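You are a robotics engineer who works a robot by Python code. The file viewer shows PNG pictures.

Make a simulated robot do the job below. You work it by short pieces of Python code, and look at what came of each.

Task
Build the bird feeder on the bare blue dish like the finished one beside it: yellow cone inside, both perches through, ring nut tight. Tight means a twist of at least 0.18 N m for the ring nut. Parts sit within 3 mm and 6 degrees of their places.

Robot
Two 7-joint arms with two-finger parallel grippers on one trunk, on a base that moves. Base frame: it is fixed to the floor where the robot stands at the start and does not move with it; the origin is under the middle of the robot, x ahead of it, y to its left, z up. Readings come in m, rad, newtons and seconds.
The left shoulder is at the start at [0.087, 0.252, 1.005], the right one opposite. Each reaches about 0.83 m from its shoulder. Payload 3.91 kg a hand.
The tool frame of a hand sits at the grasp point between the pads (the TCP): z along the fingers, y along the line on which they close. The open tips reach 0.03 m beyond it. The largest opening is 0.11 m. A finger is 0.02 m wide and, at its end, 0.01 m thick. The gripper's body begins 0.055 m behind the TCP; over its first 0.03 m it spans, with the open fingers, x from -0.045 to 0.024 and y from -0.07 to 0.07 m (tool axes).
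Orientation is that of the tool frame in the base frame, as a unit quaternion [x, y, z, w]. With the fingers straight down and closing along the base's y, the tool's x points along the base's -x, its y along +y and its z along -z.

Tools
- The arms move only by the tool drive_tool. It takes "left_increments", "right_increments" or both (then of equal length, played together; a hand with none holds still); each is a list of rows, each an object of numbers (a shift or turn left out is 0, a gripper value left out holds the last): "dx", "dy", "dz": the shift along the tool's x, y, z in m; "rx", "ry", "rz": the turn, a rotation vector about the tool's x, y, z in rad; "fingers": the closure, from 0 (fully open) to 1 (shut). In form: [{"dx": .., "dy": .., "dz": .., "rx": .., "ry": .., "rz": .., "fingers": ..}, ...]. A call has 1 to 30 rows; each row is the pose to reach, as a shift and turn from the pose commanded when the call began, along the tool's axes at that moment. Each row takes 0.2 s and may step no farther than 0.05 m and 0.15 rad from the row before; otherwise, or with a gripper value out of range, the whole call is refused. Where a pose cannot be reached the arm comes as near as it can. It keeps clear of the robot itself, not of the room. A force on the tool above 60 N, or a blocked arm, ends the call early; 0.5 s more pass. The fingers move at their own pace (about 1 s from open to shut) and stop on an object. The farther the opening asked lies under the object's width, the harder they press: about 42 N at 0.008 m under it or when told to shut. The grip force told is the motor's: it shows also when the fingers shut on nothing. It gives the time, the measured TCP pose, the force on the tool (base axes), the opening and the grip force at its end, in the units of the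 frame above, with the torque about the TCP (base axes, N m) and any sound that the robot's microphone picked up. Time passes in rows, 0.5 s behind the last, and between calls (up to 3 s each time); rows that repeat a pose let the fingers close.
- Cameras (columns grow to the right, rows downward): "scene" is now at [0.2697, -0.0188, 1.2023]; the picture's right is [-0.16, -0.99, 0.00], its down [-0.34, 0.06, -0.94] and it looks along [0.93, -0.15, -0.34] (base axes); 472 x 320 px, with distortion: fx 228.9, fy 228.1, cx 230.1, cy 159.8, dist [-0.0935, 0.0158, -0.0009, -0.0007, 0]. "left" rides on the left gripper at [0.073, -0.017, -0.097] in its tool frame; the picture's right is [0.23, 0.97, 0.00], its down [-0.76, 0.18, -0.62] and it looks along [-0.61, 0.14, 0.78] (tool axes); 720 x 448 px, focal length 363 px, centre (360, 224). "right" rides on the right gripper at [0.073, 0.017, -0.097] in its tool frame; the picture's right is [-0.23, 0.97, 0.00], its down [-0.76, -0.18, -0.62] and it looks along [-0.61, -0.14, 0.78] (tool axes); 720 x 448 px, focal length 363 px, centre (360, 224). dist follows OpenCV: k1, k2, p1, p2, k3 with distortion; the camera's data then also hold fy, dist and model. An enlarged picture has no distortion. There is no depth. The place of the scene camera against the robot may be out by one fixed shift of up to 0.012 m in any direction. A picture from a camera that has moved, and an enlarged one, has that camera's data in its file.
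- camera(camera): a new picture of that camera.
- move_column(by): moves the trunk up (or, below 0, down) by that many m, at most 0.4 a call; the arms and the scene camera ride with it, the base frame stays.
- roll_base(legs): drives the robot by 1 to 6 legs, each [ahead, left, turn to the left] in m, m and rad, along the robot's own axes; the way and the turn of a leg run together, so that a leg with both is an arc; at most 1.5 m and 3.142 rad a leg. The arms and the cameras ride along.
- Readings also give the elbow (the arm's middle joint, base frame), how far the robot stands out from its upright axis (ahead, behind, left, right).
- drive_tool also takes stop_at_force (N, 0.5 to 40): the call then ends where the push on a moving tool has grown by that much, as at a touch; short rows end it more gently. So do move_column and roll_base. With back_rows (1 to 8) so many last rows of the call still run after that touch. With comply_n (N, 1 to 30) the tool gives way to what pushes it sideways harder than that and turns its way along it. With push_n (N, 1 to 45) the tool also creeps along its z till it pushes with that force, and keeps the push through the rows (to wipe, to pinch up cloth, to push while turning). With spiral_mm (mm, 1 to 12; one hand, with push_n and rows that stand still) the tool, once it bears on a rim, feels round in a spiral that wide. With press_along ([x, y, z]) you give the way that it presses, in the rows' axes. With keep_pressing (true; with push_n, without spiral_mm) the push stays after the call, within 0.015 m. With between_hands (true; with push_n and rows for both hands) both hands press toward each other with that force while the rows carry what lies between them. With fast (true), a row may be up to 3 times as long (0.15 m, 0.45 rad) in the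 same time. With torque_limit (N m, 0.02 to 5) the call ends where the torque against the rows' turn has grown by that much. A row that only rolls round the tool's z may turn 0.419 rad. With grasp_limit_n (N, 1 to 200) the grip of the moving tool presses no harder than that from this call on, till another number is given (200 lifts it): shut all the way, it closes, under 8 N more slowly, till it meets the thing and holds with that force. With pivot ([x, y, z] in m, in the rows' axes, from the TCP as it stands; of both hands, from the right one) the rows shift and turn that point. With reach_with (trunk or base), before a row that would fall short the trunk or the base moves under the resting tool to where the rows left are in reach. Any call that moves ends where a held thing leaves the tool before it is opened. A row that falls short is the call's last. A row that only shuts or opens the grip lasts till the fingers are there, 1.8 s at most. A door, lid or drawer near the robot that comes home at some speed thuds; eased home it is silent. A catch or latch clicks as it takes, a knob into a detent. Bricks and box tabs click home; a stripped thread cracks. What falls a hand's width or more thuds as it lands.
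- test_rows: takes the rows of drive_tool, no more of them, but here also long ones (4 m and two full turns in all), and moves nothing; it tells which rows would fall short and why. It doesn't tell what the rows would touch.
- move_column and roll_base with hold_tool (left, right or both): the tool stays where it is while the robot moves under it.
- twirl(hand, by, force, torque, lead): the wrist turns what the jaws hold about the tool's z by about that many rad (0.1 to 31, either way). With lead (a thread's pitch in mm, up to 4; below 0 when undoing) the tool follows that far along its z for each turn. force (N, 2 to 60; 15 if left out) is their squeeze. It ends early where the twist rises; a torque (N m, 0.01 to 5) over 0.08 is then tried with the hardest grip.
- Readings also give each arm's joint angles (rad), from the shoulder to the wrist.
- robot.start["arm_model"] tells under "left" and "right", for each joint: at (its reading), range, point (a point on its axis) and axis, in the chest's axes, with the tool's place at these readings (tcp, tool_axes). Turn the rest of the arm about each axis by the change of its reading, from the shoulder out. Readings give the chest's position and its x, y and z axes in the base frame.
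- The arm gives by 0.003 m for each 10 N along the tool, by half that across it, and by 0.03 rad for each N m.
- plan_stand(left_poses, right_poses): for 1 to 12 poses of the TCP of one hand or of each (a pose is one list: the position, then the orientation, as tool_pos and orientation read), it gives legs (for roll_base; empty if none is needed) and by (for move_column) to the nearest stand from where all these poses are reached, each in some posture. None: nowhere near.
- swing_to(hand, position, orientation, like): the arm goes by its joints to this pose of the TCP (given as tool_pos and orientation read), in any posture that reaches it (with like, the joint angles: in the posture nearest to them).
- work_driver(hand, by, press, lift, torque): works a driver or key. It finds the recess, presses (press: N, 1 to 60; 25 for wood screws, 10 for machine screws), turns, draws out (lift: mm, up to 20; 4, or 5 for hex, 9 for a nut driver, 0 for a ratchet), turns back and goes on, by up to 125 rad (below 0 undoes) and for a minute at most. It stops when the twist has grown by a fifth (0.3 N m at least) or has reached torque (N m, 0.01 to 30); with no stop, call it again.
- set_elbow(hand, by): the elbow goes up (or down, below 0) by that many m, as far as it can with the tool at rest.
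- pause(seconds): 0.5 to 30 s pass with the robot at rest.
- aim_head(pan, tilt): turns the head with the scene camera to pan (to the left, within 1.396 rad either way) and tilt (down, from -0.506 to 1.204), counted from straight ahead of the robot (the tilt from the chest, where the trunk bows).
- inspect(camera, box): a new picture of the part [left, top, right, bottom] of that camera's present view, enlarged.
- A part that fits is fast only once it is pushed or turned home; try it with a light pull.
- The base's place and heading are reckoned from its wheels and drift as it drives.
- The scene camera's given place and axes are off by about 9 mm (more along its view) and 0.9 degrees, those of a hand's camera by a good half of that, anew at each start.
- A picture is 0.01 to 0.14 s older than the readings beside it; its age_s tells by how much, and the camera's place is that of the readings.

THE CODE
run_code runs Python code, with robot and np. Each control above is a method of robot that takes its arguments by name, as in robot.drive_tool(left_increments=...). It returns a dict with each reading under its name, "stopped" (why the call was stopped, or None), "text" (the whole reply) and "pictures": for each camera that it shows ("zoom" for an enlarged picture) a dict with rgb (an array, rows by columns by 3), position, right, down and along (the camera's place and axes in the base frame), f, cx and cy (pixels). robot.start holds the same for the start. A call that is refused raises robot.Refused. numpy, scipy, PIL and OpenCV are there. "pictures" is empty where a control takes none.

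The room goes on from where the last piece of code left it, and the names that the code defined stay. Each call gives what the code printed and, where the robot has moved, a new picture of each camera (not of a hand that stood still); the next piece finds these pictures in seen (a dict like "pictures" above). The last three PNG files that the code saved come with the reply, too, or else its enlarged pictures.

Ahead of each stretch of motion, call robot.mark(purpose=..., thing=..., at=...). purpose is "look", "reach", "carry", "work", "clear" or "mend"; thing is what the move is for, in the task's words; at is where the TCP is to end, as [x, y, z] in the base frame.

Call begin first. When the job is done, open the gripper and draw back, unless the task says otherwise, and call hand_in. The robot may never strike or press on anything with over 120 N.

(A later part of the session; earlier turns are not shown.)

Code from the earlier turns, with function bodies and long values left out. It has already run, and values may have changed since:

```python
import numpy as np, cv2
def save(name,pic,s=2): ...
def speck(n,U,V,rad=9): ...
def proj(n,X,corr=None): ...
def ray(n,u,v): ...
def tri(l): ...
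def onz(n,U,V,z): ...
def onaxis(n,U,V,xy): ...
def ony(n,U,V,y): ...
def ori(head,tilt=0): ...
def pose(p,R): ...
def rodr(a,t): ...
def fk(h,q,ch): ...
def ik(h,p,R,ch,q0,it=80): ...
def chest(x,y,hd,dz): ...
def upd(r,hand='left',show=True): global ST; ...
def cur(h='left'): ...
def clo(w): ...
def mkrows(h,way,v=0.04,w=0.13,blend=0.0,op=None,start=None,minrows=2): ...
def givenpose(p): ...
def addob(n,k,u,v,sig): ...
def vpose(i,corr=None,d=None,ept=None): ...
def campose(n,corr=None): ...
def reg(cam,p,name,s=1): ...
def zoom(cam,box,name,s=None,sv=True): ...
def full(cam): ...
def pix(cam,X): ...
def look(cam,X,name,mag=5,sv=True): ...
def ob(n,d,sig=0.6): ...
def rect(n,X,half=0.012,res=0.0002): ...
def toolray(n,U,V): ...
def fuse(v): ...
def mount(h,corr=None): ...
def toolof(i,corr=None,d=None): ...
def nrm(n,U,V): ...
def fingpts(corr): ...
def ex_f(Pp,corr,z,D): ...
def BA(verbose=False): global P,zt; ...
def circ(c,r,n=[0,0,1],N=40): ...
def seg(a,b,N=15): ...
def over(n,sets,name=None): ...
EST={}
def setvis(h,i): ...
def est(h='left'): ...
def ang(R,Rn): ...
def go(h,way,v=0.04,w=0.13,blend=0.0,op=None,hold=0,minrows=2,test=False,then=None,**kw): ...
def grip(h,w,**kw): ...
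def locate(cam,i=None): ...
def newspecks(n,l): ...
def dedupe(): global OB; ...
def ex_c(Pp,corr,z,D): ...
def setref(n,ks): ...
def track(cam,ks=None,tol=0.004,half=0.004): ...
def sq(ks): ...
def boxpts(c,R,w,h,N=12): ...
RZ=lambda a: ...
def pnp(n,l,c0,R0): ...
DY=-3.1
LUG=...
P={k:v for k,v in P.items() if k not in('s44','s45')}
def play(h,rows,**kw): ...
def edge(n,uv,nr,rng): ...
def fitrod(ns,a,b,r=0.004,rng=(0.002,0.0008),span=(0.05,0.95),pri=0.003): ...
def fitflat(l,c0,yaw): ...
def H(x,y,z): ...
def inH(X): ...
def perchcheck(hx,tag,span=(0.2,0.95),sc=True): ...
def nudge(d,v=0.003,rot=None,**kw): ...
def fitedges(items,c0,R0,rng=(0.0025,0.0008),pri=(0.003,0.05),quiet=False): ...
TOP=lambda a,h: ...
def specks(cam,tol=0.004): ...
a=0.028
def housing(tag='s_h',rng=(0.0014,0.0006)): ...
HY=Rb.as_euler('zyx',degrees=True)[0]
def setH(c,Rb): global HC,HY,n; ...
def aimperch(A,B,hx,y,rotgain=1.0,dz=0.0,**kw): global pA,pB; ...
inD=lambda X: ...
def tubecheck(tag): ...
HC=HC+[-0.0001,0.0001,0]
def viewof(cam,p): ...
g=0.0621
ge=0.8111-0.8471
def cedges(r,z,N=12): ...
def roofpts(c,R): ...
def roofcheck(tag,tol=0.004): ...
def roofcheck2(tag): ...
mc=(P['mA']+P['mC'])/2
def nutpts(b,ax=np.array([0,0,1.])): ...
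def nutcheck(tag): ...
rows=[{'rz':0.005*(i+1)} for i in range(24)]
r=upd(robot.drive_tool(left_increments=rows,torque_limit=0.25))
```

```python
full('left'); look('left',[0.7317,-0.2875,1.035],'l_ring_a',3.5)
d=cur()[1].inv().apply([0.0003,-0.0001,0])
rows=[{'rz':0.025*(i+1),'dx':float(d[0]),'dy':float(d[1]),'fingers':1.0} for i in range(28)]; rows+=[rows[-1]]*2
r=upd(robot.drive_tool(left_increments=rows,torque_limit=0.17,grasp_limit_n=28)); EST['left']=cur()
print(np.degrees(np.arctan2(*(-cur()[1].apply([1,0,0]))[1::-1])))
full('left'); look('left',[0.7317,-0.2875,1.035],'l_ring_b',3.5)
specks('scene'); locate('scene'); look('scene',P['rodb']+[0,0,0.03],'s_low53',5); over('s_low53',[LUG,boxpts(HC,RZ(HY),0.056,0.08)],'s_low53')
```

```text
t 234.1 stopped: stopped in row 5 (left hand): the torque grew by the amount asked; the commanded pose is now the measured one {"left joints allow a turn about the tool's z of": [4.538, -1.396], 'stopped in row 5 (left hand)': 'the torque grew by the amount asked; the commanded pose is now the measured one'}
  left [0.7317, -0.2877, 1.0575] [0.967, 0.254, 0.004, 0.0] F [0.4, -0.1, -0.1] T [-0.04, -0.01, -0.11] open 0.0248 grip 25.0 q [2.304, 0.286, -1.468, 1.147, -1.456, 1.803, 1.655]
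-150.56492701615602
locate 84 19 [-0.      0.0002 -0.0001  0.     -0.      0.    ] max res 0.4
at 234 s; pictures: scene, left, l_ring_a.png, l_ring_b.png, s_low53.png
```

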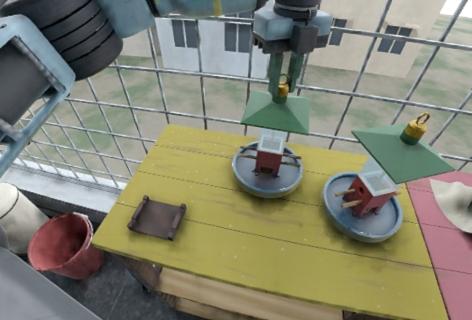

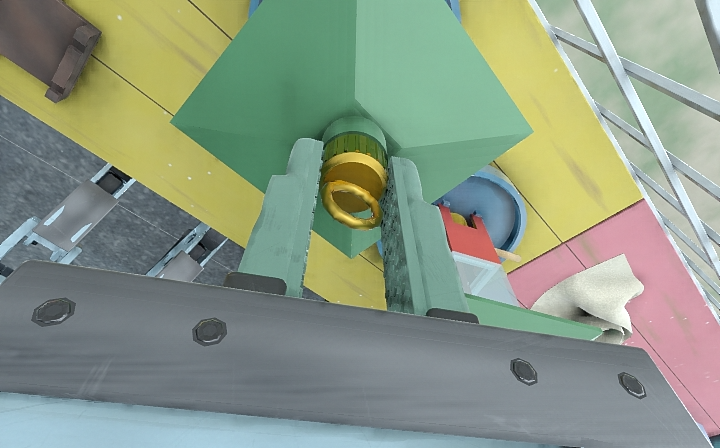

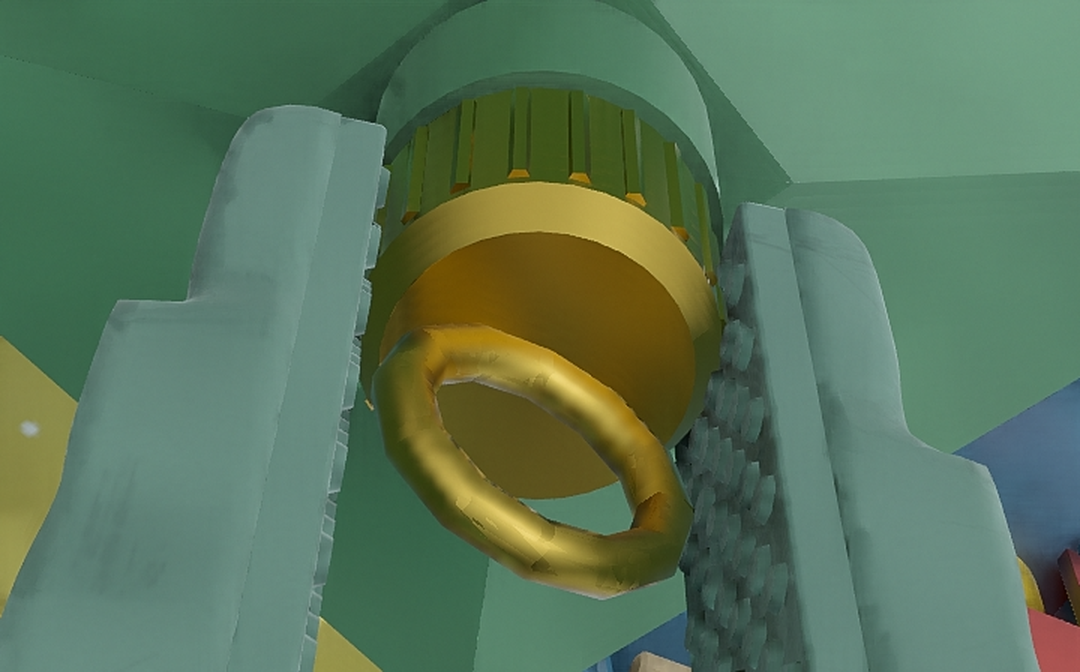

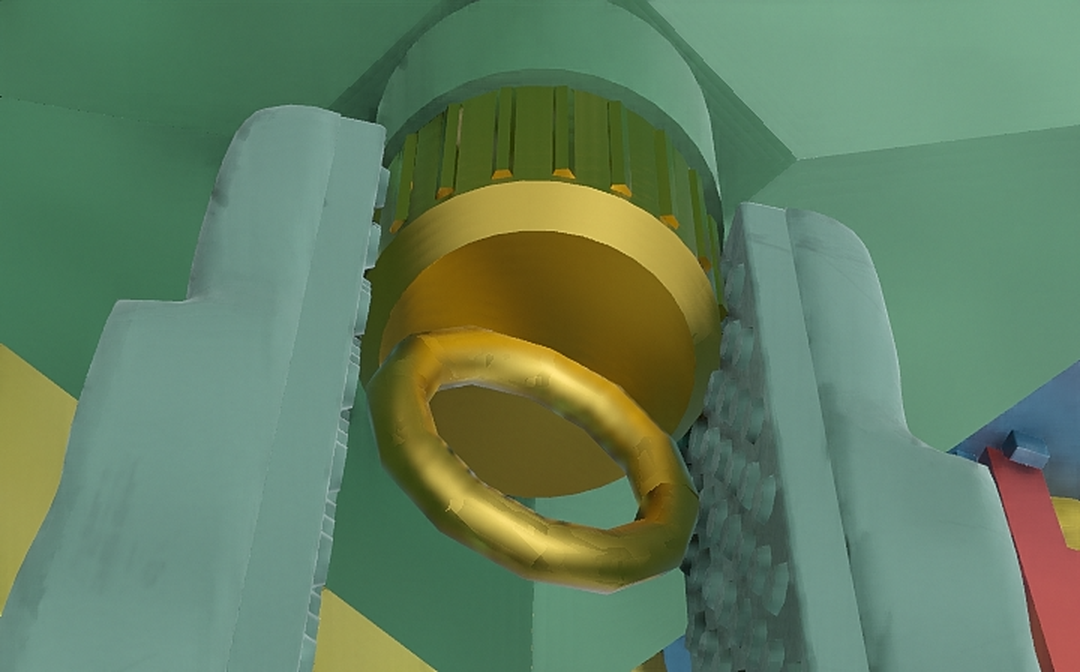

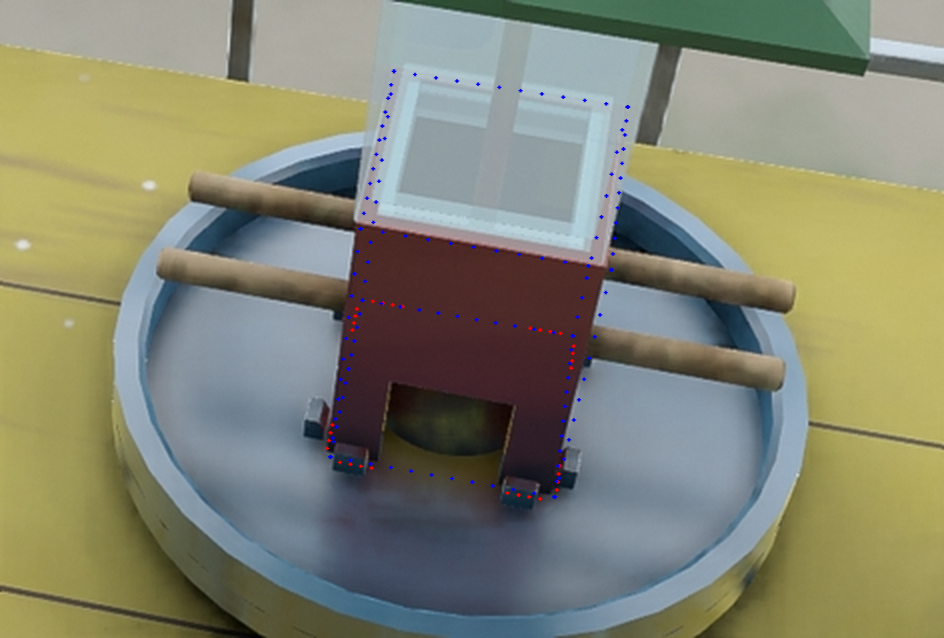

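```python
rows=[{'rz':0.015*(i+1),'fingers':1.0} for i in range(10)]
r=upd(robot.drive_tool(left_increments=rows,torque_limit=0.33,grasp_limit_n=42)); EST['left']=cur()
print(np.degrees(np.arctan2(*(-cur()[1].apply([1,0,0]))[1::-1])))
full('left'); look('left',[0.7317,-0.2875,1.035],'l_ring_c',3.5)
specks('scene'); locate('scene'); look('scene',P['rodb']+[0,0,0.03],'s_low54',5); over('s_low54',[LUG,boxpts(HC,RZ(HY),0.056,0.08)],'s_low54')
```

```text
t 235.2 stopped: stopped in row 4 (left hand): the torque grew by the amount asked; the commanded pose is now the measured one {"left joints allow a turn about the tool's z of": [4.538, -1.396], 'stopped in row 4 (left hand)': 'the torque grew by the amount asked; the commanded pose is now the measured one'}
  left [0.7317, -0.2876, 1.0575] [0.969, 0.247, 0.003, 0.0] F [-0.3, 0.4, -0.7] T [0.04, -0.11, -0.09] open 0.0245 grip 41.6 q [2.304, 0.286, -1.466, 1.147, -1.456, 1.803, 1.639]
-151.39919824467947
locate 86 19 [-0.      0.0002 -0.0001  0.     -0.      0.    ] max res 0.4
at 235 s; pictures: scene, l_ring_c.png, s_low54.png
```

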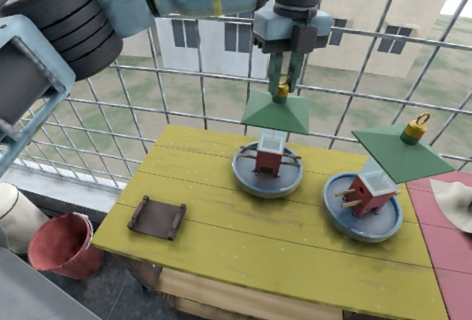

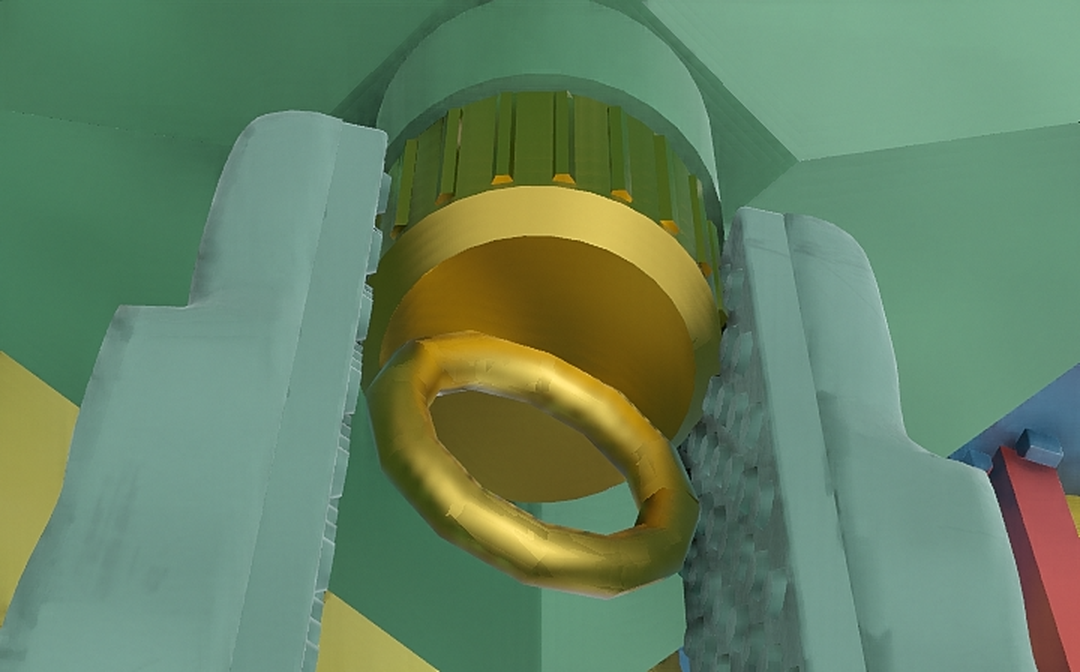

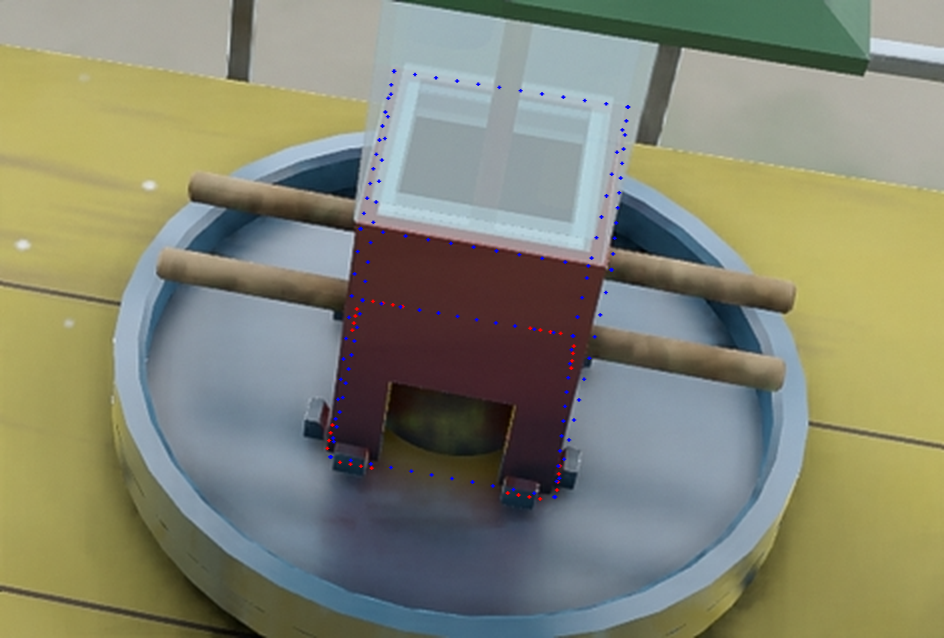

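```python
p,R=est(); way=[(p+[-0.002,0.001,0.06],R,0.02),(p+[-0.09,0.19,0.06],RZ(-35)*R)]
go('left',way,blend=0.8,test=True)
robot.mark(purpose='clear',thing='ring nut',at=way[-1][0].tolist())
grip('left',0.055)
go('left',way,blend=0.8)
specks('scene'); locate('scene')
look('scene',P['rodb']+[0,0,0.035],'s_low55',6); look('scene',[0.732,-0.2875,1.015],'s_top55',4.2); zoom('scene',[215,70,472,250],'s_all55')
```

```text
10 every row is in reach
t 235.7 stopped: None {'left_mean force': [0.13, 0.27, 0.09], 'right_mean force': [-0.16, 0.28, -0.07], "left joints allow a turn about the tool's z of": [4.538, -1.396]}
  left [0.7317, -0.2876, 1.0575] [0.968, 0.252, 0.003, 0.0] F [-0.5, 0.8, 0.5] T [-0.01, 0.02, 0.0] open 0.0545 grip 0.0 q [2.304, 0.286, -1.466, 1.147, -1.456, 1.803, 1.648]
t 238.2 stopped: None {"left joints allow a turn about the tool's z of": [4.189, -1.92]}
  left [0.6391, -0.0989, 1.116] [0.999, -0.052, 0.004, 0.0] F [0.2, 0.1, 0.1] T [0.02, 0.0, -0.02] open 0.0545 grip 0.1 q [2.543, 0.885, -1.529, 1.803, -1.199, 1.876, 1.134]
  read-target mm [-2.6 -1.3 -1.5] deg [ 0.09 -0.14  0.44]
locate 87 19 [-0.0002  0.0003 -0.0003  0.0002 -0.     -0.    ] max res 0.5
at 238 s; pictures: scene, left, s_low55.png, s_top55.png, s_all55.png
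```

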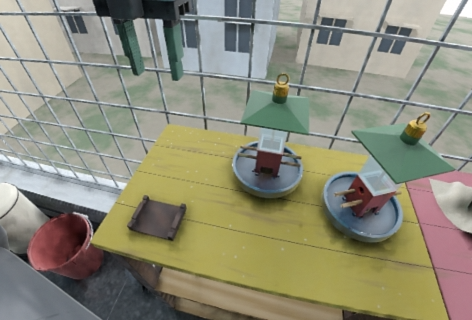

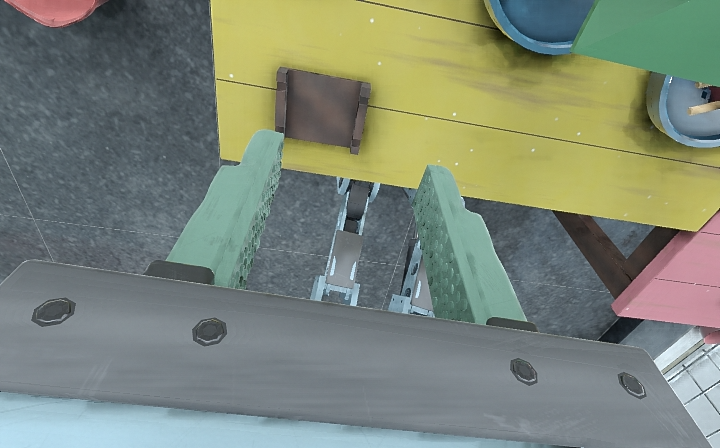

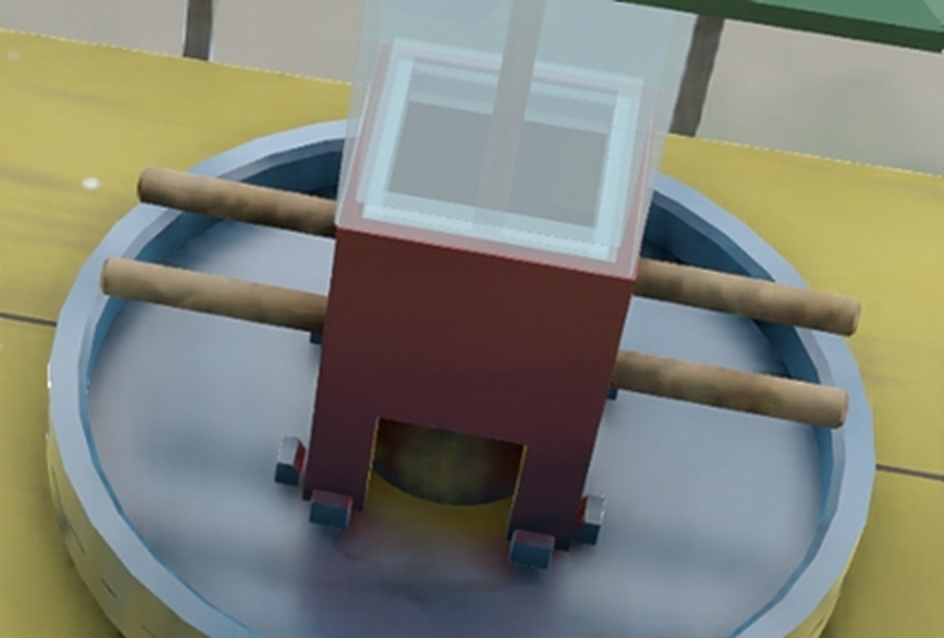

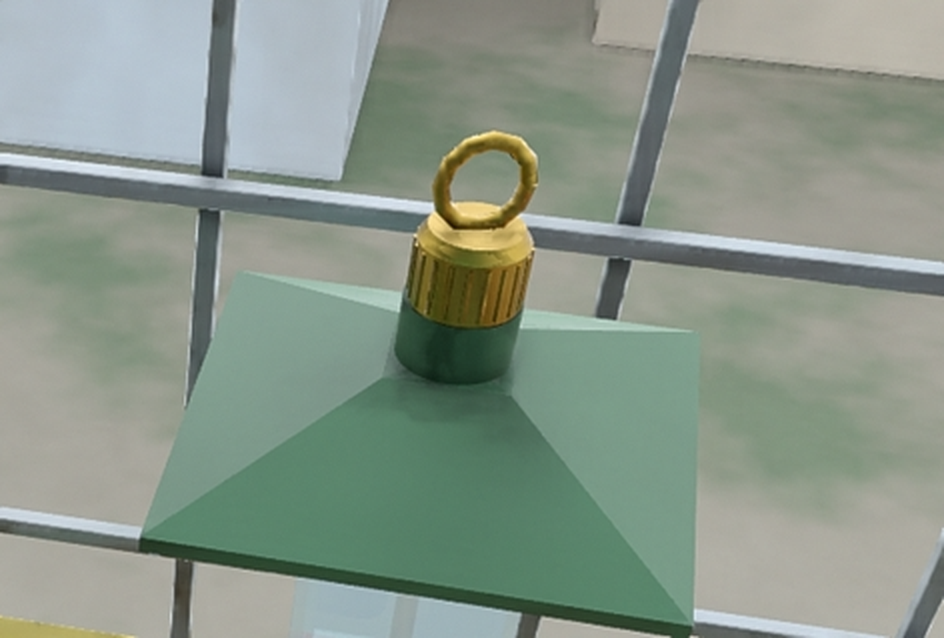

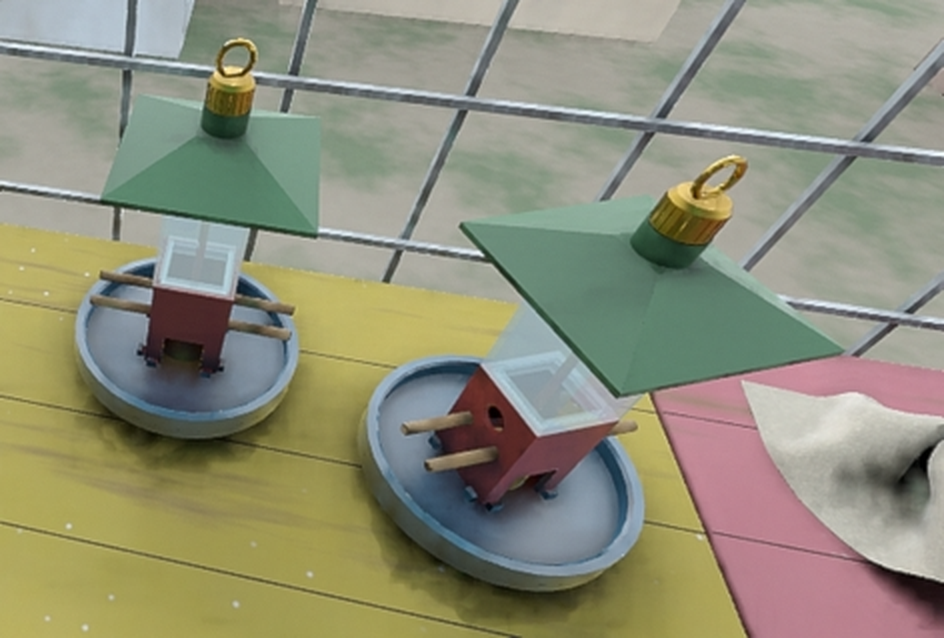

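```python
lg=[((-0.0313,0.021,.0035),(331,510)),((-0.0313,-0.021,.0035),(531,550)),((-0.021,0.0313,.0035),(290,461)),((-0.021,-0.0313,.0035),(591,519))]
DC,DYn=fitflat([('s_low55',*q) for q in lg],P['rodb'],DY); print('dish',DC,DYn)
iD=lambda X:(RZ(DYn).inv().apply(X-DC)*1000).round(1)
c,y=fitflat([('s_low55',*q) for q in [((-a,a,.08),(336,227)),((-a,-a,.08),(636,280)),((-a,a,0),(303,497)),((-a,-a,0),(569,550))]],DC,DYn); print('housing',iD(c),round(y-DYn,2))
for nm,l,r_ in [('far',(141,185),(856,318)),('near',(104,276),(845,408))]:
    A,B=iD(onz('s_low55',*l,DC[2]+0.0415)),iD(onz('s_low55',*r_,DC[2]+0.0415)); print(nm,'perch',A,B,'middle',(A+B)/2)
c,y=fitflat([('s_top55',*q) for q in [((g,g,ge),(240,271)),((g,-g,ge),(698,331)),((-g,-g,ge),(693,624)),((-g,g,ge),(141,537))]],DC+[0,0,0.21],DYn); print('roof',iD(c),round(y-DYn,2))
print('nut top',onaxis('s_top55',475,226,DC)[2],'model nut top',onaxis('s_m45',522,225,mc)[2])
```

```text
flat res 1.64 [ 0.0002  0.      0.     -1.1545]
dish [ 0.7318 -0.2876  0.8134] -4.254524200884465
flat res 0.92 [ 0.0009 -0.0005  0.      0.0623]
housing [ 1.  -0.4  0. ] 0.06
far perch [15.  73.6 41.5] [ 13.6 -76.   41.5] middle [14.3 -1.2 41.5]
near perch [-13.8  75.   41.5] [-12.3 -74.9  41.5] middle [-13.05   0.05  41.5 ]
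flat res 1.09 [ 0.0018  0.0001 -0.      0.1659]
roof [  1.8   0.2 210. ] 0.17
nut top 1.0417446581493819 model nut top 1.041454245187376
at 238 s; pictures: none, as the robot has not moved
```

Request:
hand_in()

```text
Handed in.
```

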